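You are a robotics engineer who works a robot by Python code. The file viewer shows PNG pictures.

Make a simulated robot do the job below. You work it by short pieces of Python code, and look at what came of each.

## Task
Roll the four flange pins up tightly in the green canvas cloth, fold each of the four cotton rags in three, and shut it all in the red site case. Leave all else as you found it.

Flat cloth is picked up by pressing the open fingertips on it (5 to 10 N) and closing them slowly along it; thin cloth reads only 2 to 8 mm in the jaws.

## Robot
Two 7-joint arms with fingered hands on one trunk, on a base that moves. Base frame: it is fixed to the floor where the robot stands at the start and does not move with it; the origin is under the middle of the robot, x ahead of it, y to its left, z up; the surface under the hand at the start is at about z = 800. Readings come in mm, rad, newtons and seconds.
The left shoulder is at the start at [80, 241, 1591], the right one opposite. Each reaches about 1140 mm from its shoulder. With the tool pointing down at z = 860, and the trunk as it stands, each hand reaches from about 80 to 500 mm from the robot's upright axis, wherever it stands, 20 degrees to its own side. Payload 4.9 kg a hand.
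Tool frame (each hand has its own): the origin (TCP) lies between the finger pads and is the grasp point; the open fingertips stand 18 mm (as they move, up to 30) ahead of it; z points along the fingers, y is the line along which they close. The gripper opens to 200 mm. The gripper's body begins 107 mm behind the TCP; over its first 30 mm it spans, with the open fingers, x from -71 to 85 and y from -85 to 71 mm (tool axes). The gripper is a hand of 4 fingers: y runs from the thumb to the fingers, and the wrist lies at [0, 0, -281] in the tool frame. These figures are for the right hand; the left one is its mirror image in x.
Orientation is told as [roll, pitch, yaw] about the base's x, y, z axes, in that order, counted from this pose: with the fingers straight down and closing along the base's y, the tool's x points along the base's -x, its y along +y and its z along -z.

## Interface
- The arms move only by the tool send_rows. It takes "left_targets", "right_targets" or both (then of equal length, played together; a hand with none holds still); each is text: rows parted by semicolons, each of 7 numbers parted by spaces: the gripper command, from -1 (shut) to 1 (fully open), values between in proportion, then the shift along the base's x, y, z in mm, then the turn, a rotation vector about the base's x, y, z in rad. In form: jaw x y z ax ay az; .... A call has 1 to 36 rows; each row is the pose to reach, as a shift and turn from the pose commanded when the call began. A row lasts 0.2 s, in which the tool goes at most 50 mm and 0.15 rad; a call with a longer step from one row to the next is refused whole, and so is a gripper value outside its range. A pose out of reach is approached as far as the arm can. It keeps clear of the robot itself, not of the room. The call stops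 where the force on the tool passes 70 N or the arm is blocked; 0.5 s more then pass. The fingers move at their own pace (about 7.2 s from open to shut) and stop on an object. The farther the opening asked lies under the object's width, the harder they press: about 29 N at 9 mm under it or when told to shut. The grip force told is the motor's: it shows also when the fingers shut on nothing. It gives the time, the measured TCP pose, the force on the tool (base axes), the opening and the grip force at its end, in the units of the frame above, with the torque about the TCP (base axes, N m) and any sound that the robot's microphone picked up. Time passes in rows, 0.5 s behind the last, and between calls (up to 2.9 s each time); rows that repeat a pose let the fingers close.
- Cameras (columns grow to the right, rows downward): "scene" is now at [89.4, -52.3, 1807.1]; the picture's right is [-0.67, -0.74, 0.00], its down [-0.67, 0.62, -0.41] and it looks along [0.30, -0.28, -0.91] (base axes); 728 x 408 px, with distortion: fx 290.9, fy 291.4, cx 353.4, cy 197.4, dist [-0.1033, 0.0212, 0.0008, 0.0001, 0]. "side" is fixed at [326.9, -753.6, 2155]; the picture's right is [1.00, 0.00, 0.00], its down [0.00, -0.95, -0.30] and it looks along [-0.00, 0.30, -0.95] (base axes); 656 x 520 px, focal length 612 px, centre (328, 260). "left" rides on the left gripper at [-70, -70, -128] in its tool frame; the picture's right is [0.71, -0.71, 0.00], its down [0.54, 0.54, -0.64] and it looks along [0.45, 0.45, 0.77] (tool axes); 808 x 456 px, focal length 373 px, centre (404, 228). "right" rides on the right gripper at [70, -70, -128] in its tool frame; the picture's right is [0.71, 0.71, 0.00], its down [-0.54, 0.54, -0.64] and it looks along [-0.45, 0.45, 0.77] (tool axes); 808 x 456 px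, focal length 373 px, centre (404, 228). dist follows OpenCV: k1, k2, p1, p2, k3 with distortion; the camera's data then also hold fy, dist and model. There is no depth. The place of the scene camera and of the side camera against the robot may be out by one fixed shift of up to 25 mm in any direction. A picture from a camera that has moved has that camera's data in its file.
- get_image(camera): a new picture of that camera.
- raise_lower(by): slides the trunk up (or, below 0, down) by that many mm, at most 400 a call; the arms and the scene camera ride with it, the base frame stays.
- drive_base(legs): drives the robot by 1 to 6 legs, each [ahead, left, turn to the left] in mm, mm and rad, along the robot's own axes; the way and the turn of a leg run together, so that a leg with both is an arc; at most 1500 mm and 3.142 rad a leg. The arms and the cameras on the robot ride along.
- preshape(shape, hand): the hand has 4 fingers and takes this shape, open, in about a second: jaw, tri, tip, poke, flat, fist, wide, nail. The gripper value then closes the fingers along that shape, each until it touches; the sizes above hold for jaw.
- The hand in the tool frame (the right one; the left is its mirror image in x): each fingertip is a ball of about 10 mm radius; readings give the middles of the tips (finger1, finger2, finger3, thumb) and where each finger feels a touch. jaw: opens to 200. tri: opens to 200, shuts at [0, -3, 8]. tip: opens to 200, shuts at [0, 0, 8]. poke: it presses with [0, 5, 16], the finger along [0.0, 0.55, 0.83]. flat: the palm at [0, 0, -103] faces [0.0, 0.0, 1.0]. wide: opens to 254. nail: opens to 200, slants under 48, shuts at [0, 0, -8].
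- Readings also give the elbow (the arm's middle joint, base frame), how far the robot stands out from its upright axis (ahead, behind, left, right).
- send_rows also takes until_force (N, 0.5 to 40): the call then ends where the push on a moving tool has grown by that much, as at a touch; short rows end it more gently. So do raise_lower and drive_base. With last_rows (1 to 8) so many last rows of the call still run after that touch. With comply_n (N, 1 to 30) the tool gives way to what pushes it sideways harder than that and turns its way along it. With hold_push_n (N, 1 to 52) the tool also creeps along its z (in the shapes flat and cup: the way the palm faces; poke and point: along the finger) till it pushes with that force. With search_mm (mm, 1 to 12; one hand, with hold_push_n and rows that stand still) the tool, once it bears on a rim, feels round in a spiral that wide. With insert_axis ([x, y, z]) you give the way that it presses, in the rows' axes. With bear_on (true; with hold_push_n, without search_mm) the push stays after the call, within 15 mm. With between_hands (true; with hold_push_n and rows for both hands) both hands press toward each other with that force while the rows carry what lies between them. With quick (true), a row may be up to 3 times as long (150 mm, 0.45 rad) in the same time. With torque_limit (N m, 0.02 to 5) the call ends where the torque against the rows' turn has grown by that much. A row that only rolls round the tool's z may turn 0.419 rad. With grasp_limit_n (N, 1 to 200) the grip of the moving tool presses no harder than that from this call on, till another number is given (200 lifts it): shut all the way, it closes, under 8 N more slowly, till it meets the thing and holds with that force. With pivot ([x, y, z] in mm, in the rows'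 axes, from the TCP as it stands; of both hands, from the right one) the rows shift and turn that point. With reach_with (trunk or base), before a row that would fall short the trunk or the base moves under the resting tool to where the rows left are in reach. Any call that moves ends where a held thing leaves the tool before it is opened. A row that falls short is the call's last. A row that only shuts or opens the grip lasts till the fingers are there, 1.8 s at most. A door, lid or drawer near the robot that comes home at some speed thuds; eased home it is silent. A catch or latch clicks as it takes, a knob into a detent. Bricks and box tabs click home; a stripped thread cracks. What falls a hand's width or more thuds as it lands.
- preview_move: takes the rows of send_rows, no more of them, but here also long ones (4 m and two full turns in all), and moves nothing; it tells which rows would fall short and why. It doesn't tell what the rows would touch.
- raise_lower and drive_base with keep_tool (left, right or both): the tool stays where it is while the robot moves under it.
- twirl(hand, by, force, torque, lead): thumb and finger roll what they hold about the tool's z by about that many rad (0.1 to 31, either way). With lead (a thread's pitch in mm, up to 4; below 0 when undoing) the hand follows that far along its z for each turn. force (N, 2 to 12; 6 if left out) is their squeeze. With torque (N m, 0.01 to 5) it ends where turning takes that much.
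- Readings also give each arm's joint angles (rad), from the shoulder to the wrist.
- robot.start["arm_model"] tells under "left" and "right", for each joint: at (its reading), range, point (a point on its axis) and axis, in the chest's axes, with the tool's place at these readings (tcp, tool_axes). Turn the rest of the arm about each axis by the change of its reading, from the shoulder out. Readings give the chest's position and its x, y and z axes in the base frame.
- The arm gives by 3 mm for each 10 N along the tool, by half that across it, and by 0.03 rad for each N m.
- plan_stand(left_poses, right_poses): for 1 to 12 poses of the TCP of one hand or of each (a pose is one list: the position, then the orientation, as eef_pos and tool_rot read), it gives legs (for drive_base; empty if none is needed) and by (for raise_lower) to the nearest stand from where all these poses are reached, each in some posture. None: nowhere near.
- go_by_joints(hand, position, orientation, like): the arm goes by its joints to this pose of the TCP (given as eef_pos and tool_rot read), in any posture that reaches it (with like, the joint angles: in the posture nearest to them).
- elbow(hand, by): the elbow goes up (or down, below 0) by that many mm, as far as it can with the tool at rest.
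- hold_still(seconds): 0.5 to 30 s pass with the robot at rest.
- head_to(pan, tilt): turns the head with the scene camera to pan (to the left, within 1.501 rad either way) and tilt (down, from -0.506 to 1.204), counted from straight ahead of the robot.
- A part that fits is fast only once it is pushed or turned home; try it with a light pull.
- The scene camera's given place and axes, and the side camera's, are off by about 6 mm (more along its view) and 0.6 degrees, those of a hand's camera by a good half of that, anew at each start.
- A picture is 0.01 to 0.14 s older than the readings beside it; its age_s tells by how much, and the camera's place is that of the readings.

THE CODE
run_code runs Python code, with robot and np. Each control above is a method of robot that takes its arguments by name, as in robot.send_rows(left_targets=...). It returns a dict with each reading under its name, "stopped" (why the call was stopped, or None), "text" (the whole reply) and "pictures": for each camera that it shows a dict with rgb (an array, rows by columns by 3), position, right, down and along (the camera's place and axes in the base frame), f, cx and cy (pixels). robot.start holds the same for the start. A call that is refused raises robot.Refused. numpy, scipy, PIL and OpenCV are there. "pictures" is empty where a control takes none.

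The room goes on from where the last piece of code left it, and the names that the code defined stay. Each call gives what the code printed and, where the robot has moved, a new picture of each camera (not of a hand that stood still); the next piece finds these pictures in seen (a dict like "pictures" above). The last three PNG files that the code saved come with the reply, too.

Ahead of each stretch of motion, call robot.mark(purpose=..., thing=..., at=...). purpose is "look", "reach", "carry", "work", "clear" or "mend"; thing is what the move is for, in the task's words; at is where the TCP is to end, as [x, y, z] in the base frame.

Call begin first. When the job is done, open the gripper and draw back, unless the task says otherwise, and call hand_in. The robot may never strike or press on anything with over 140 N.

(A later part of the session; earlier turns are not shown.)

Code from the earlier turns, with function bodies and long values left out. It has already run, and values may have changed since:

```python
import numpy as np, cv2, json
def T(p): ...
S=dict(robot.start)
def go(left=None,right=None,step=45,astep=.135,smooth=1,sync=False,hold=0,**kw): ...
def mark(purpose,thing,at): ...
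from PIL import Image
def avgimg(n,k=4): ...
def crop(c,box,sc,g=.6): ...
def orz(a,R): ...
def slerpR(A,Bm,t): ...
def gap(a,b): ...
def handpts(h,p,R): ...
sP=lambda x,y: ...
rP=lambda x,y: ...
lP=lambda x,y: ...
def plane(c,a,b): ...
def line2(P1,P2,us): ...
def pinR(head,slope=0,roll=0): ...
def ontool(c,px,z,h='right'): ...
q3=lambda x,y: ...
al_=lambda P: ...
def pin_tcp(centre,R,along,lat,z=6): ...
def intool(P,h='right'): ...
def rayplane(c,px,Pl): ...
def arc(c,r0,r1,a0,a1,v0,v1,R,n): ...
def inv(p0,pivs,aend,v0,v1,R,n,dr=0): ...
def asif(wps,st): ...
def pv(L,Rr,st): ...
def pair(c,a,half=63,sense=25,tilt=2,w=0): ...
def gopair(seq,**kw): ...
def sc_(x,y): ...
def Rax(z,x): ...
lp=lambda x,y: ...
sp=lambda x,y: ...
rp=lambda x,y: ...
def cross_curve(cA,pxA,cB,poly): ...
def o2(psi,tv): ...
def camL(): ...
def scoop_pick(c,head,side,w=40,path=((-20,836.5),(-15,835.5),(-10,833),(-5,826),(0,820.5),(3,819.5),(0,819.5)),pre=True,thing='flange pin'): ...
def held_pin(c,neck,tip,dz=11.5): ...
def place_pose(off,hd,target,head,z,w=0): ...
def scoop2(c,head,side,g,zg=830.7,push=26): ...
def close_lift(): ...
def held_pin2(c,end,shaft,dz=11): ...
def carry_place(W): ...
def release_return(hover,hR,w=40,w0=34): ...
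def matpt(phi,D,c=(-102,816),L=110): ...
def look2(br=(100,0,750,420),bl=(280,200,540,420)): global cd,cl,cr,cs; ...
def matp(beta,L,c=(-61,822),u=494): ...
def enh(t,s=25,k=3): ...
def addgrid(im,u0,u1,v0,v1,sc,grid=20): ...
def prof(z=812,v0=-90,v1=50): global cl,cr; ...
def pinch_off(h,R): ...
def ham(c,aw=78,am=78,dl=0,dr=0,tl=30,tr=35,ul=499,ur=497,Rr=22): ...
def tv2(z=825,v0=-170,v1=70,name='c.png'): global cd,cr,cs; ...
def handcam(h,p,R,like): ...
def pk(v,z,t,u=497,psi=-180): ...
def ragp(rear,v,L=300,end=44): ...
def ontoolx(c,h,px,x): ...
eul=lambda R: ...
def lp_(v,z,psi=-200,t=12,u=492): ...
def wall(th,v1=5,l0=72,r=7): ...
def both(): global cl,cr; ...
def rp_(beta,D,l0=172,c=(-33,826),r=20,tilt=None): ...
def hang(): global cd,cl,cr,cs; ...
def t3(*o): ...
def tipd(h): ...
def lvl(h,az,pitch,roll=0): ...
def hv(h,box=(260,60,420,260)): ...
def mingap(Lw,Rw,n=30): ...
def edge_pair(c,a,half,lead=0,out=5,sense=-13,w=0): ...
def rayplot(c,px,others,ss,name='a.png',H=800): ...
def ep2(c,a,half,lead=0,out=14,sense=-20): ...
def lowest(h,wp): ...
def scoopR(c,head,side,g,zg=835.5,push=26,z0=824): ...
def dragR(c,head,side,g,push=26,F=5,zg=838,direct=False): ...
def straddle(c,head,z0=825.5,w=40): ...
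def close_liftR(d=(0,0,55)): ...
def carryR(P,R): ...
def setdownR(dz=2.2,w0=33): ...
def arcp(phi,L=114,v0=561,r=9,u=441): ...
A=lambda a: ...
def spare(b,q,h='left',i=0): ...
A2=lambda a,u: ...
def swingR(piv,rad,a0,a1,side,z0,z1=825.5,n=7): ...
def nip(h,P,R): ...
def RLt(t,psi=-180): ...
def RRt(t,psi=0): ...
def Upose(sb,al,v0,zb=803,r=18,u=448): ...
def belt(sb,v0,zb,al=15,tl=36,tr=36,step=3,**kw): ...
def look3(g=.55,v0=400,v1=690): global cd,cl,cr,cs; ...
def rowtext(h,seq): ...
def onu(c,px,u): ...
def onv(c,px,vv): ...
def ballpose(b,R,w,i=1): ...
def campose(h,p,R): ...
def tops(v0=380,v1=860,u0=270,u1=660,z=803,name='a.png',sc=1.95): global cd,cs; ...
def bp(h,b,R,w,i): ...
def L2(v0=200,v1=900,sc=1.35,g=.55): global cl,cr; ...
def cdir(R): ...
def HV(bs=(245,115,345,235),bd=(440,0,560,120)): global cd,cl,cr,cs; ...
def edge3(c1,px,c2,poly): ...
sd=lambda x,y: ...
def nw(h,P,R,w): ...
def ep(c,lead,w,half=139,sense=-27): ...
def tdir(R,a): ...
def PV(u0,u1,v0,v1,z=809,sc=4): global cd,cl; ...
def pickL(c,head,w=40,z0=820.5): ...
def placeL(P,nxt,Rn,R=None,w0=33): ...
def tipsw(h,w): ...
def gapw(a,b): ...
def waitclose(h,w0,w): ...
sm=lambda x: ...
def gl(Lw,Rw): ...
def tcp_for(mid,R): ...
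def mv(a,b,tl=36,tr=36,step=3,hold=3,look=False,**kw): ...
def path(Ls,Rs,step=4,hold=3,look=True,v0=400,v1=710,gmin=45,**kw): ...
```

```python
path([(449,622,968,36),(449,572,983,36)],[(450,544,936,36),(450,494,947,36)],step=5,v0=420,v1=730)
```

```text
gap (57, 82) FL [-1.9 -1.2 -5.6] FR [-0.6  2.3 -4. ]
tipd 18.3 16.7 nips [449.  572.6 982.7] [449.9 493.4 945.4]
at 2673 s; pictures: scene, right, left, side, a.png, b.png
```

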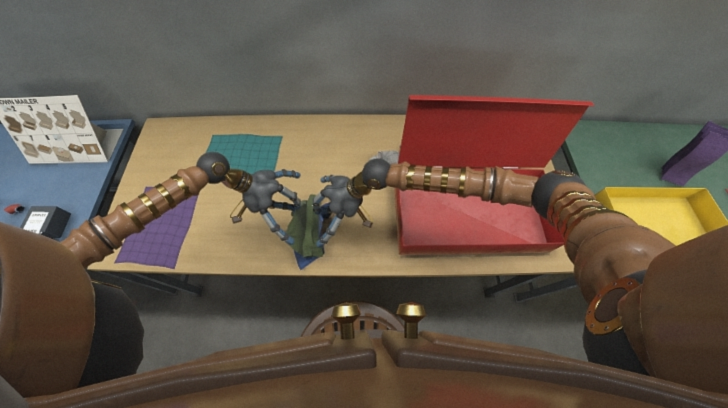

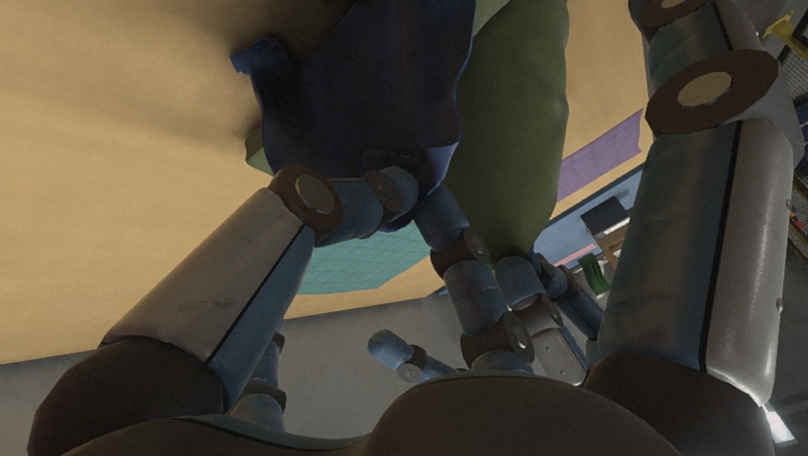

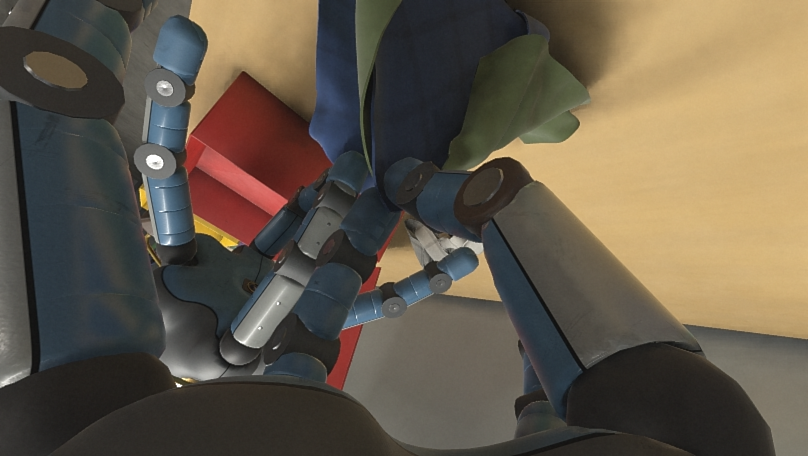

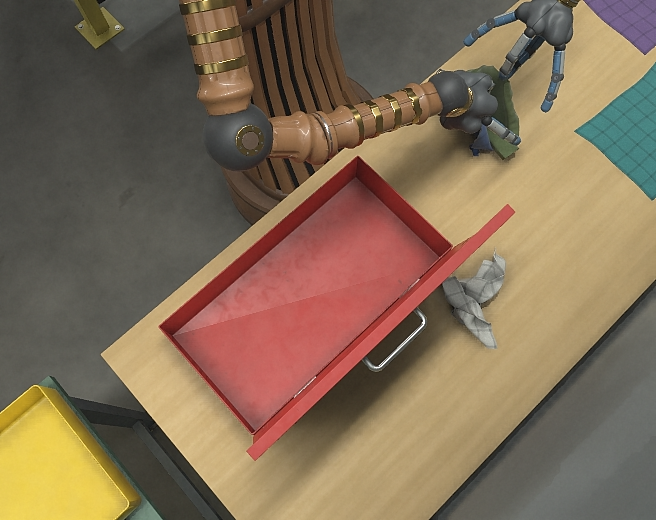

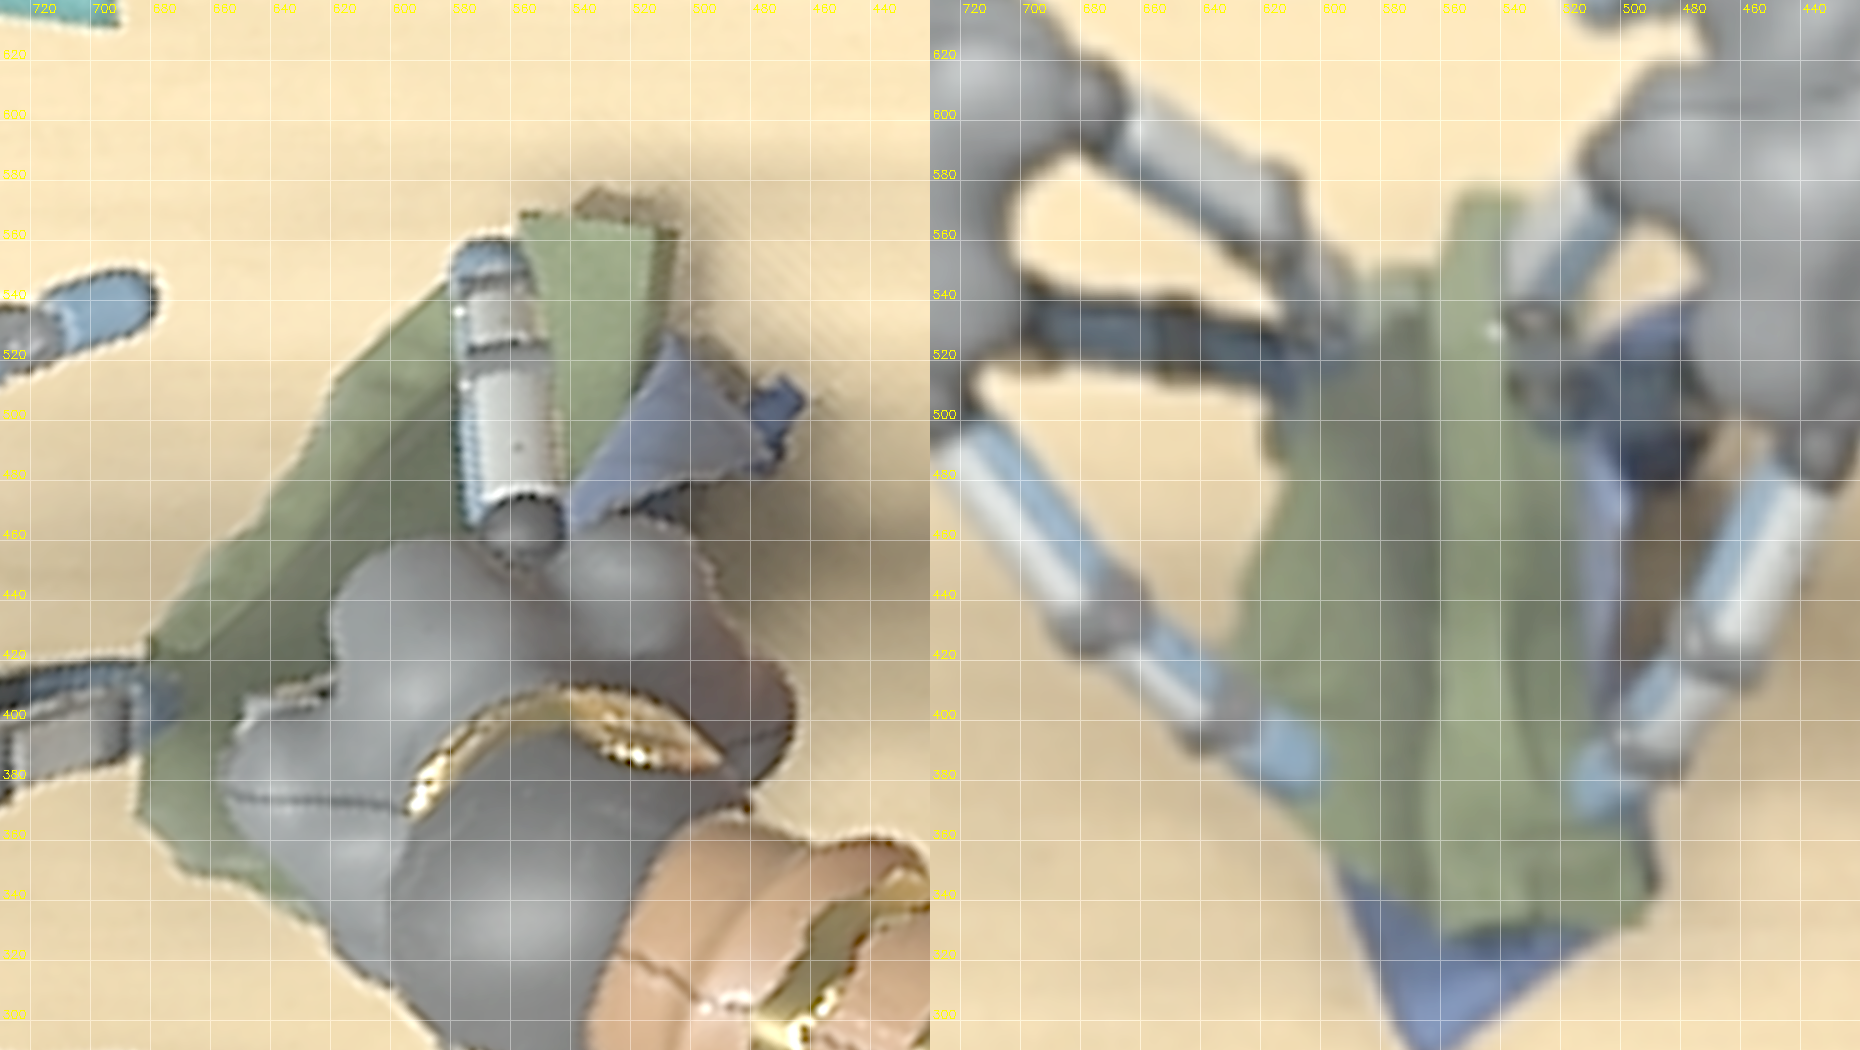

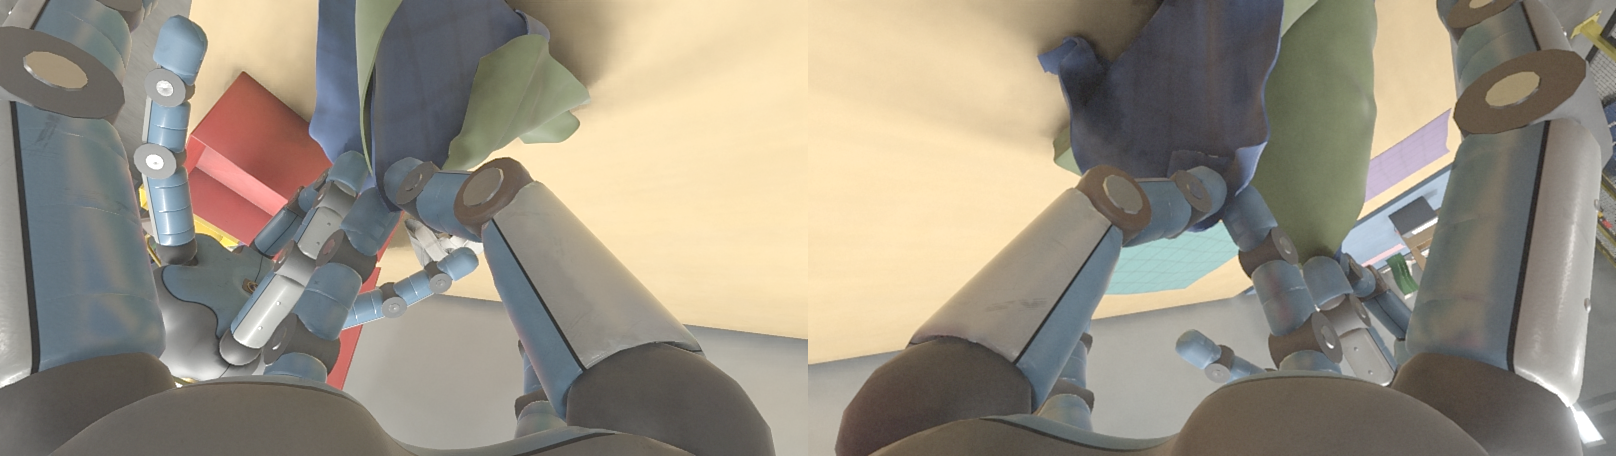

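```python
path([(449,578,953,36)],[(450,499,988,36)],step=3,v0=420,v1=730,grasp_limit_n=27)
```

```text
gap (57, 84) FL [-1.8 -0.  -4.3] FR [-0.7  0.7 -5.2]
tipd 18.3 16.7 nips [449.1 577.6 954.1] [450.4 499.4 987.7]
at 2681 s; pictures: scene, right, left, side, a.png, b.png
```

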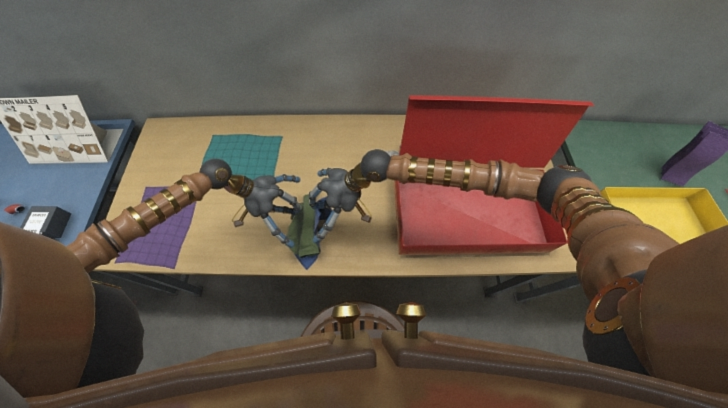

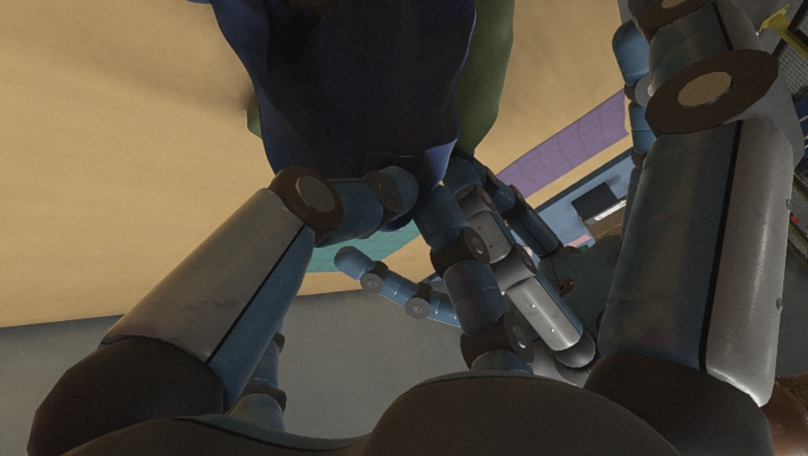

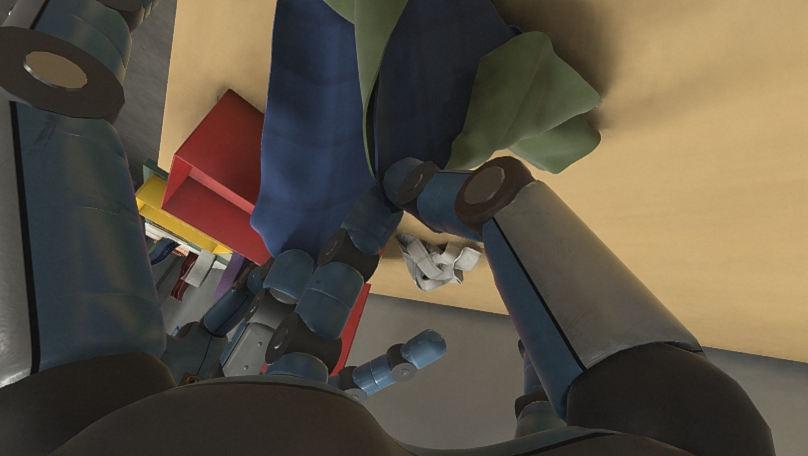

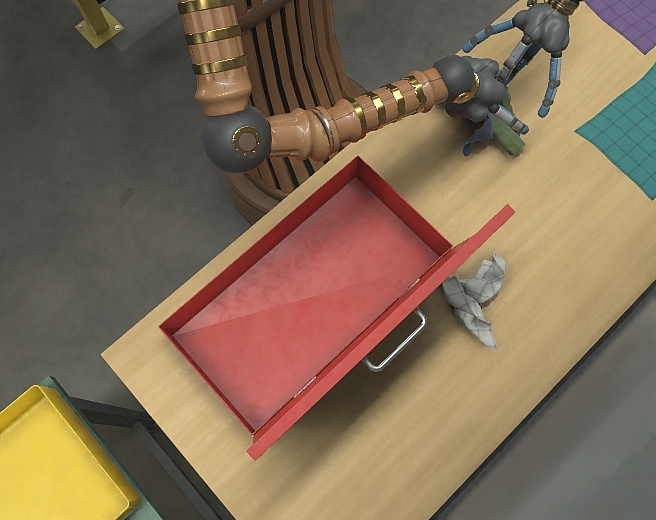

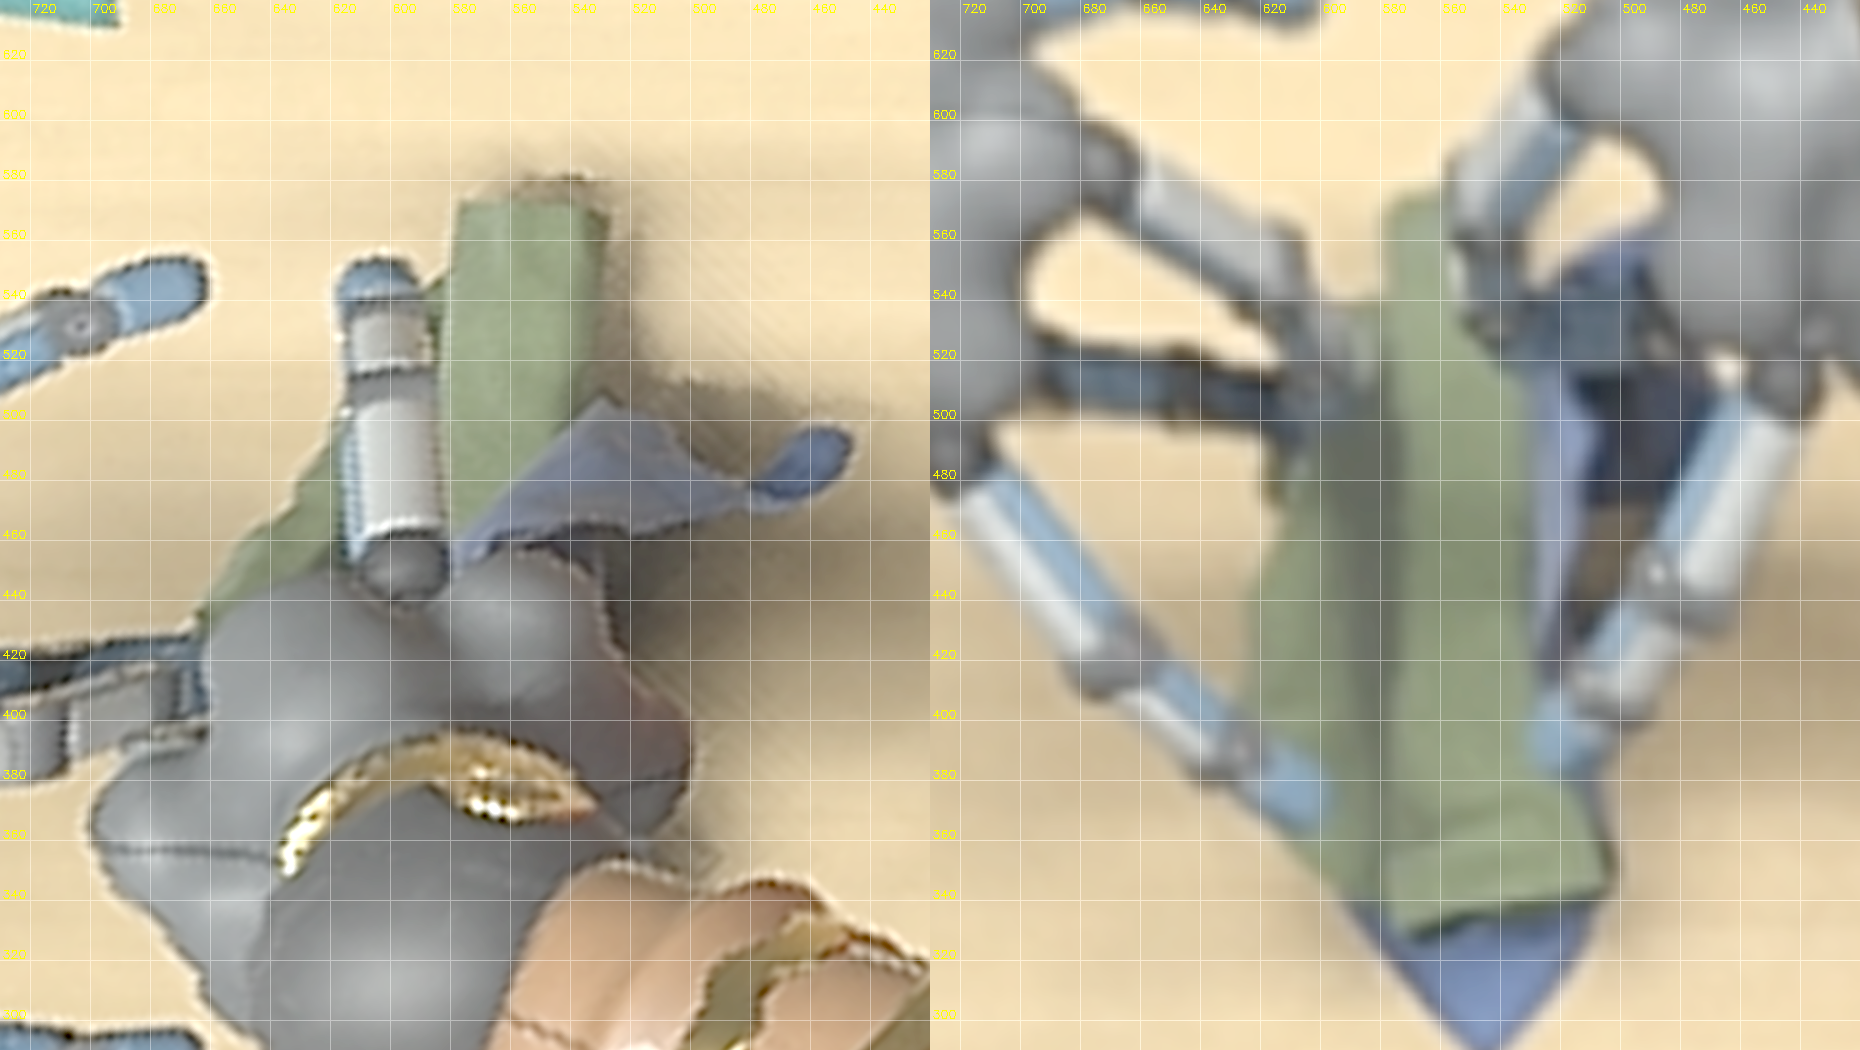

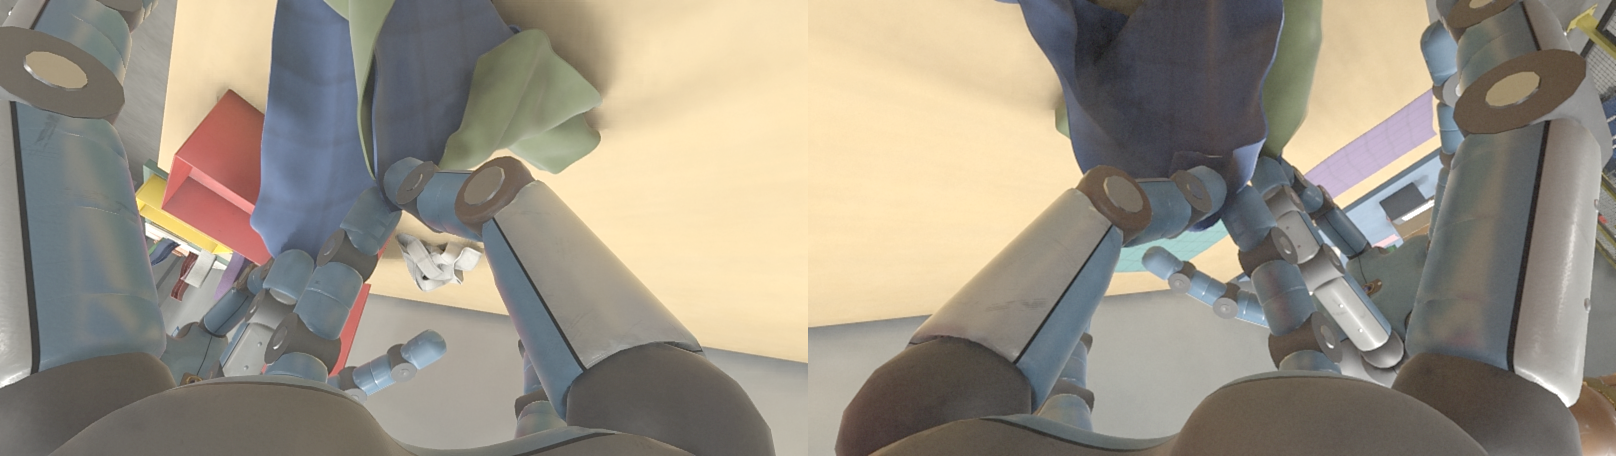

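```python
path([(449,584,932,36)],[(450,512,1038,36)],step=3,v0=420,v1=730)
```

```text
gap (52, 100) FL [-1.1 -0.8 -4.8] FR [-0.6  0.7 -6.7]
tipd 16.3 16.7 nips [448.3 585.1 930.5] [ 449.4  512.1 1038.2]
at 2686 s; pictures: scene, right, left, side, a.png, b.png
```

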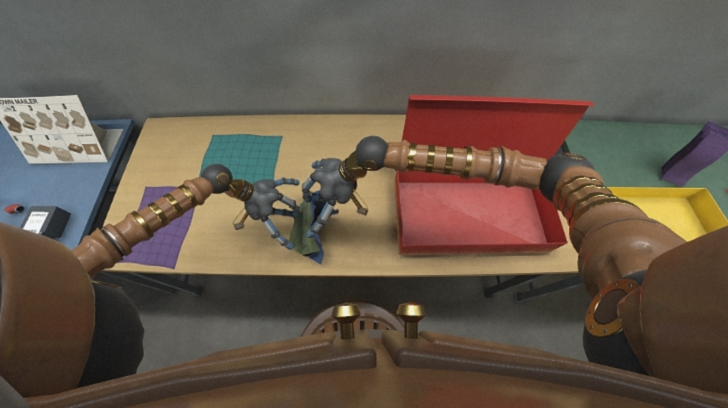

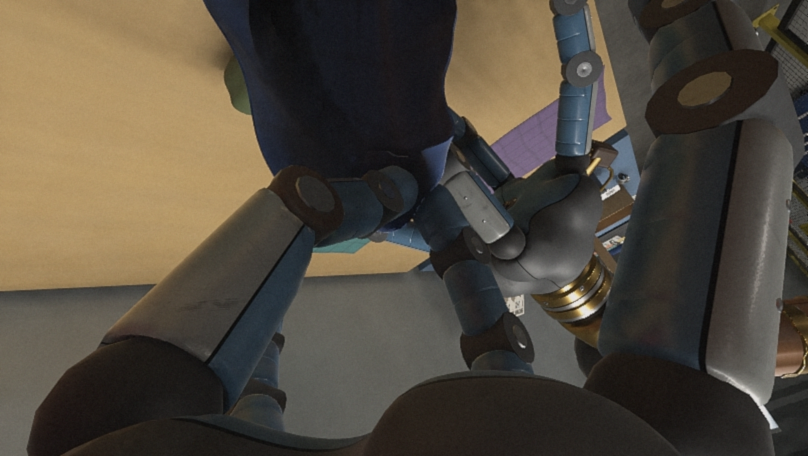

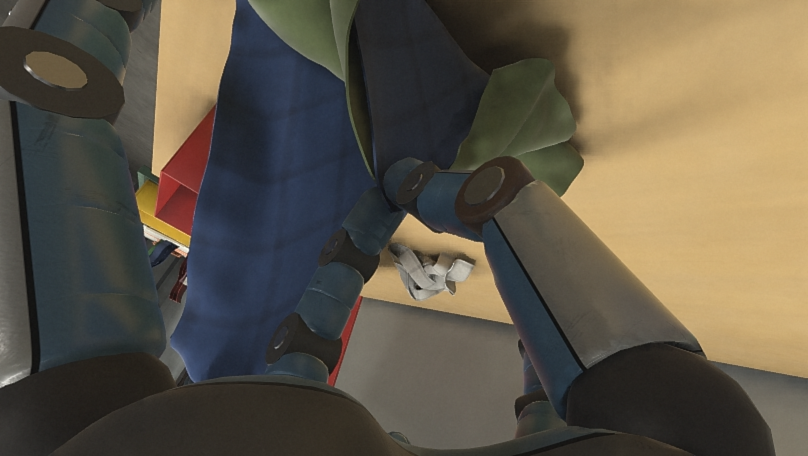

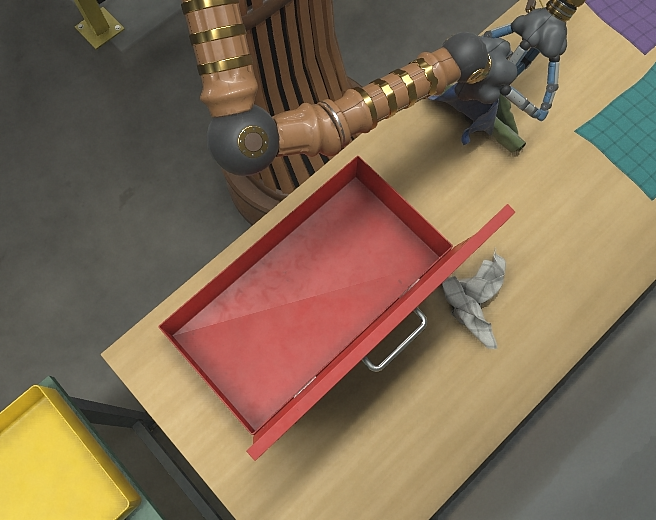

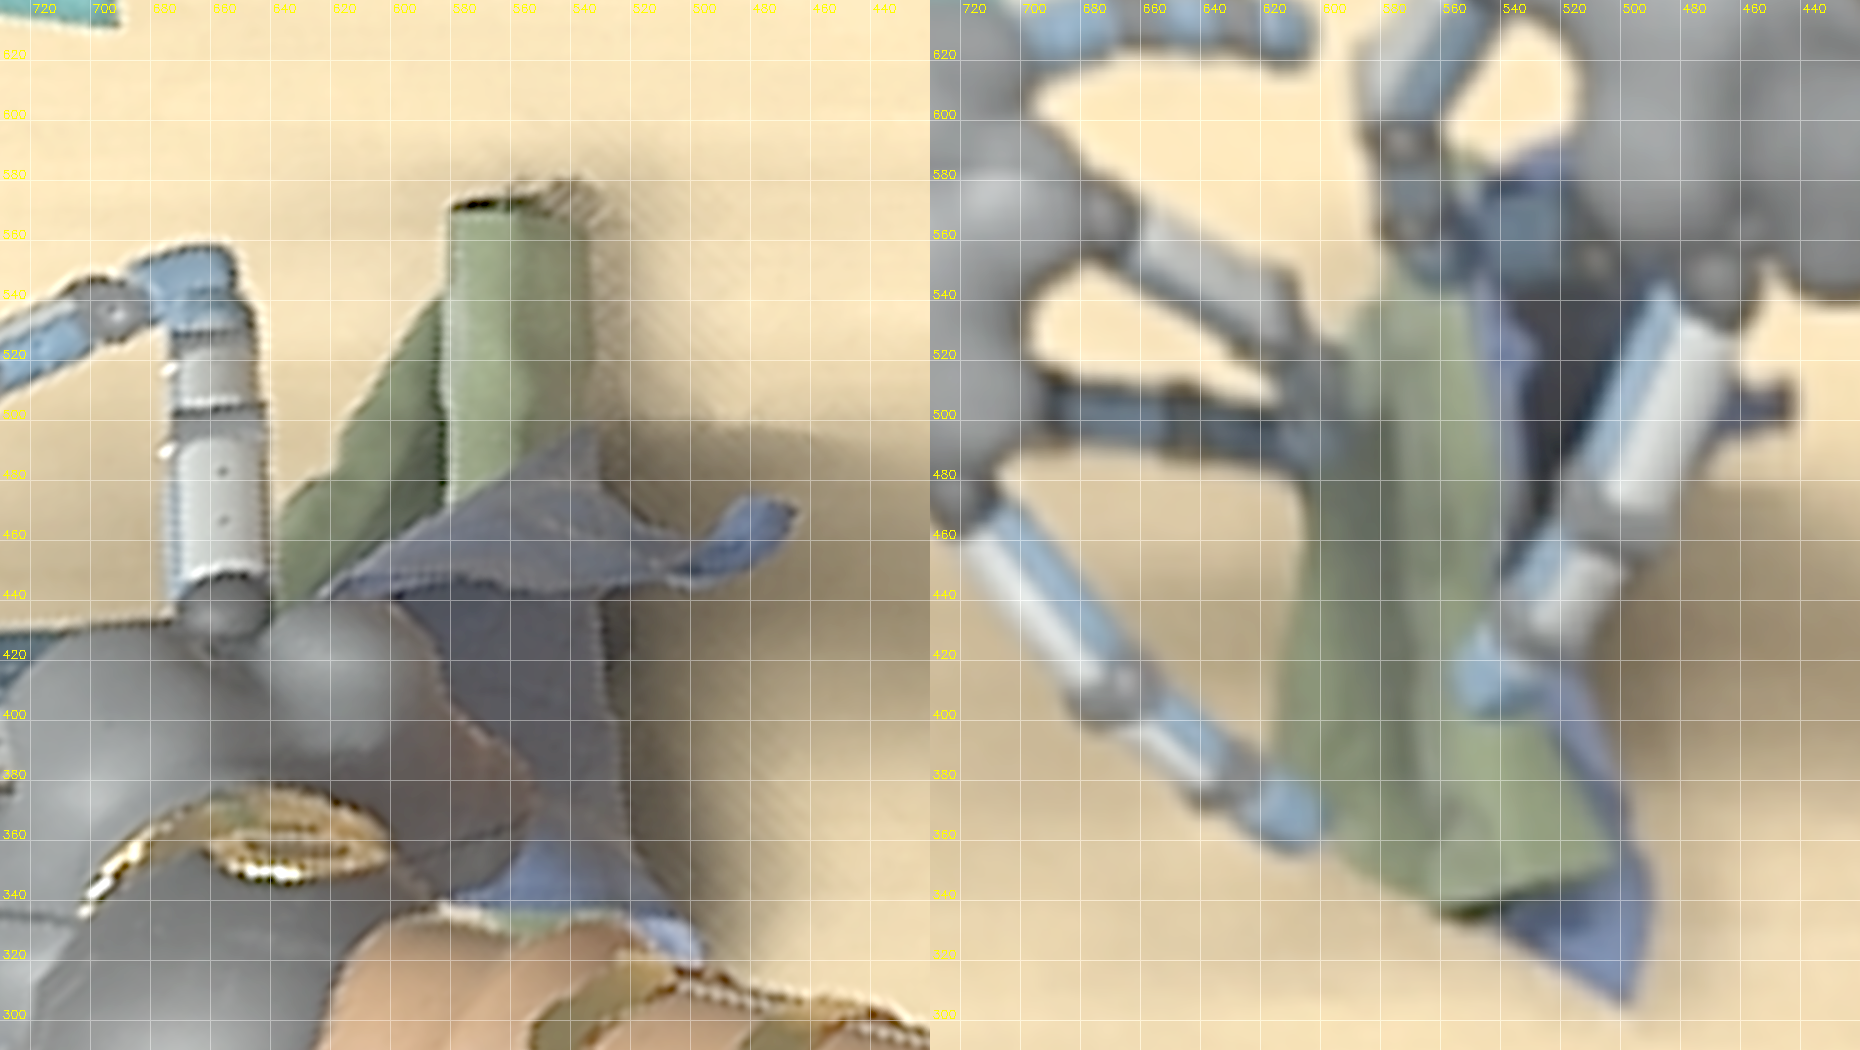

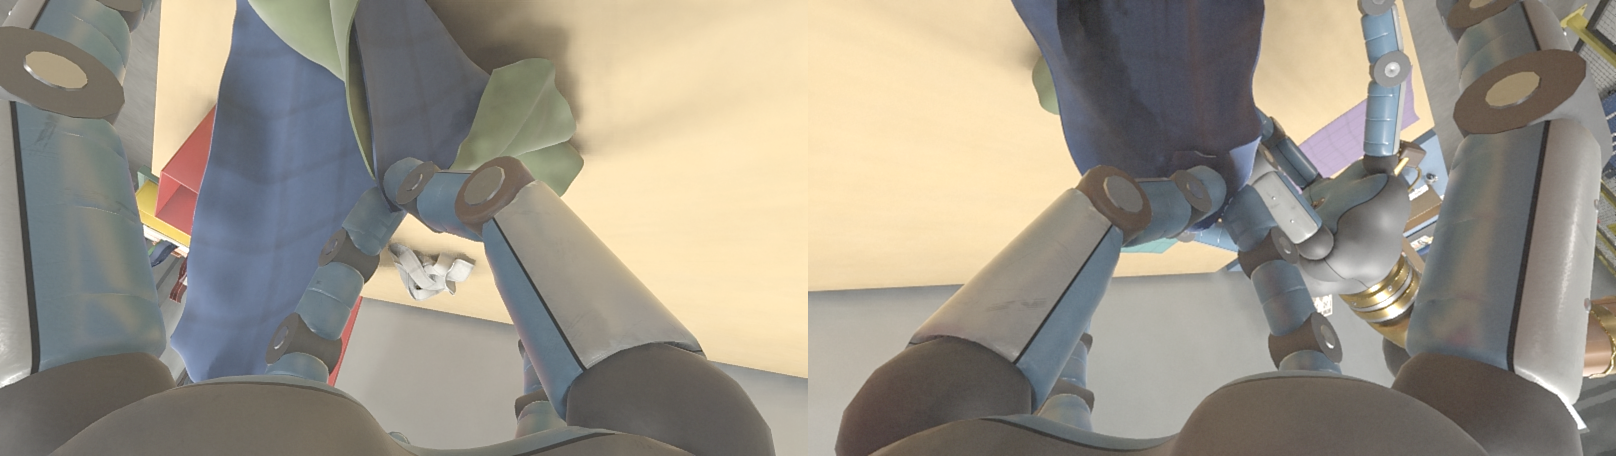

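```python
cl=camL();cr=avgimg('right',3)
Image.fromarray(np.hstack([crop(cl,(300,90,480,260),5,.35),crop(cr,(330,100,510,270),5,.35)])).save('a.png')
print(S['left_fingertips'],S['right_fingertips'],S['left_grasp_force'],S['right_grasp_force'],S.get('left_touch'),S.get('right_touch'))
Lw=[nip('left',(449,584,1100),RLt(36)),nip('left',(486,232,1100),RLt(36)),nip('left',(486,225,935),RLt(36))]
Rw=[nip('right',(450,512,1208),RRt(36)),nip('right',(486,158,1208),RRt(36)),nip('right',(486,150,1043),RRt(36))]
go(left=Lw,right=Rw,sync=True,preview=True)
```

```text
[[-114.4, -0.3, 5.6], [-0.1, 8.6, 6.5], [115.6, 0.1, 5.9], [-0.1, -7.6, 8.2]] [[115.0, -0.7, 5.7], [6.0, 10.5, 7.9], [-115.4, 0.3, 7.3], [-0.2, -5.0, 7.0]] 26.8 27.3 [None, None, None, [-0.3, -10.1, 20.0]] [None, [-0.8, 11.7, 20.3], None, None]
every row is in reach
left fingertips at the last pose, as now bent (base frame): [[419.0, -115.0, 937.0], [492.0, -205.0, 942.0], [576.0, -283.0, 937.0], [501.0, -196.0, 931.0]]
right fingertips at the last pose, as now bent (base frame): [[362.0, -172.0, 1044.0], [444.0, -245.0, 1049.0], [520.0, -340.0, 1044.0], [439.0, -259.0, 1040.0]]
at 2686 s; pictures: scene, side, a.png
```

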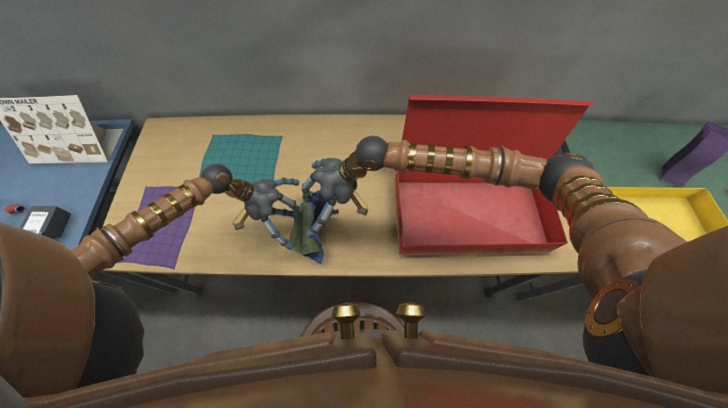

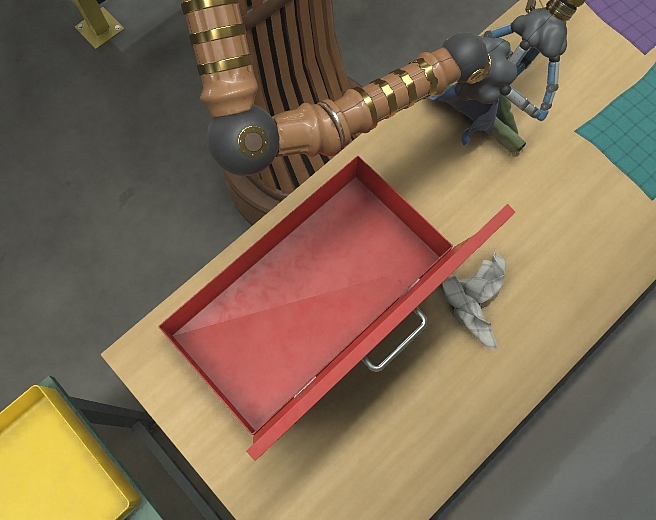

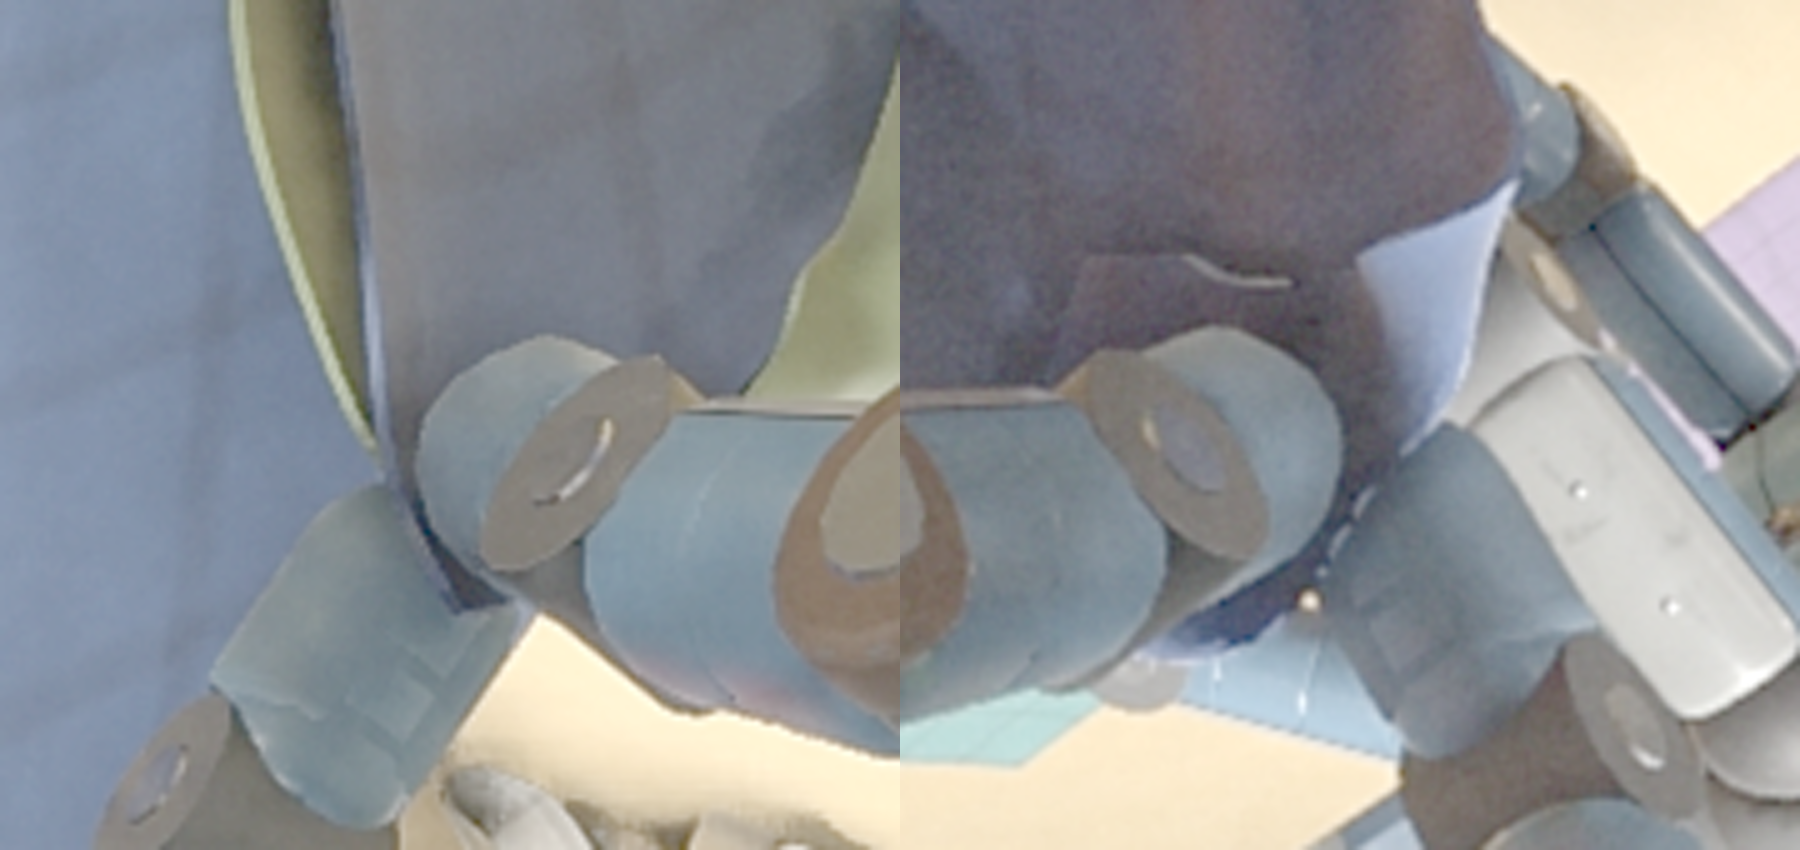

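```python
a0=np.array([449,584,932.]);b0=np.array([450,512,1038.])
D=[(5,-25,45),(18,-130,125),(32,-270,148),(37,-385,145),(37,-410,110),(37,-412,40)]
Lw=[nip('left',a0+d,RLt(36)) for d in D];Rw=[nip('right',b0+d,RRt(36)) for d in D]
print(min(mingap(Lw,Rw)))
mark('carry','green canvas cloth',Rw[-1][0])
r=go(left=Lw,right=Rw,sync=True,step=21,smooth=2,hold=0,grasp_limit_n=25)
look3(v0=20,v1=330)
```

```text
(58, 128)
  > left joints allow a turn about the tool's z of: [5.061, -3.84]
  > right joints allow a turn about the tool's z of: [4.887, -1.745]
left T [486.6 174.8 977.7] psi,tv,tu [179.9   0.3 -35.8] F [-1.1 -0.5 -4.6] w 0.0 g 25.3 q [0.48, 0.76, -1.73, 1.61, 1.01, -0.91, -0.44]
right T [ 489.9   90.9 1081.6] psi,tv,tu [-0.1 -0.1 36. ] F [ 1.   0.9 -5.8] w 0.0 g 24.8 q [1.42, 1.2, -1.96, 1.89, 1.67, -1.04, -1.19]
t 2693.0 stand [ -47.3  372.     0.3 1600.6]
tipd 16.3 16.7 nips [486.5 170.  972. ] [ 487.    97.5 1077.2]
at 2694 s; pictures: scene, right, left, side, a.png, b.png
```

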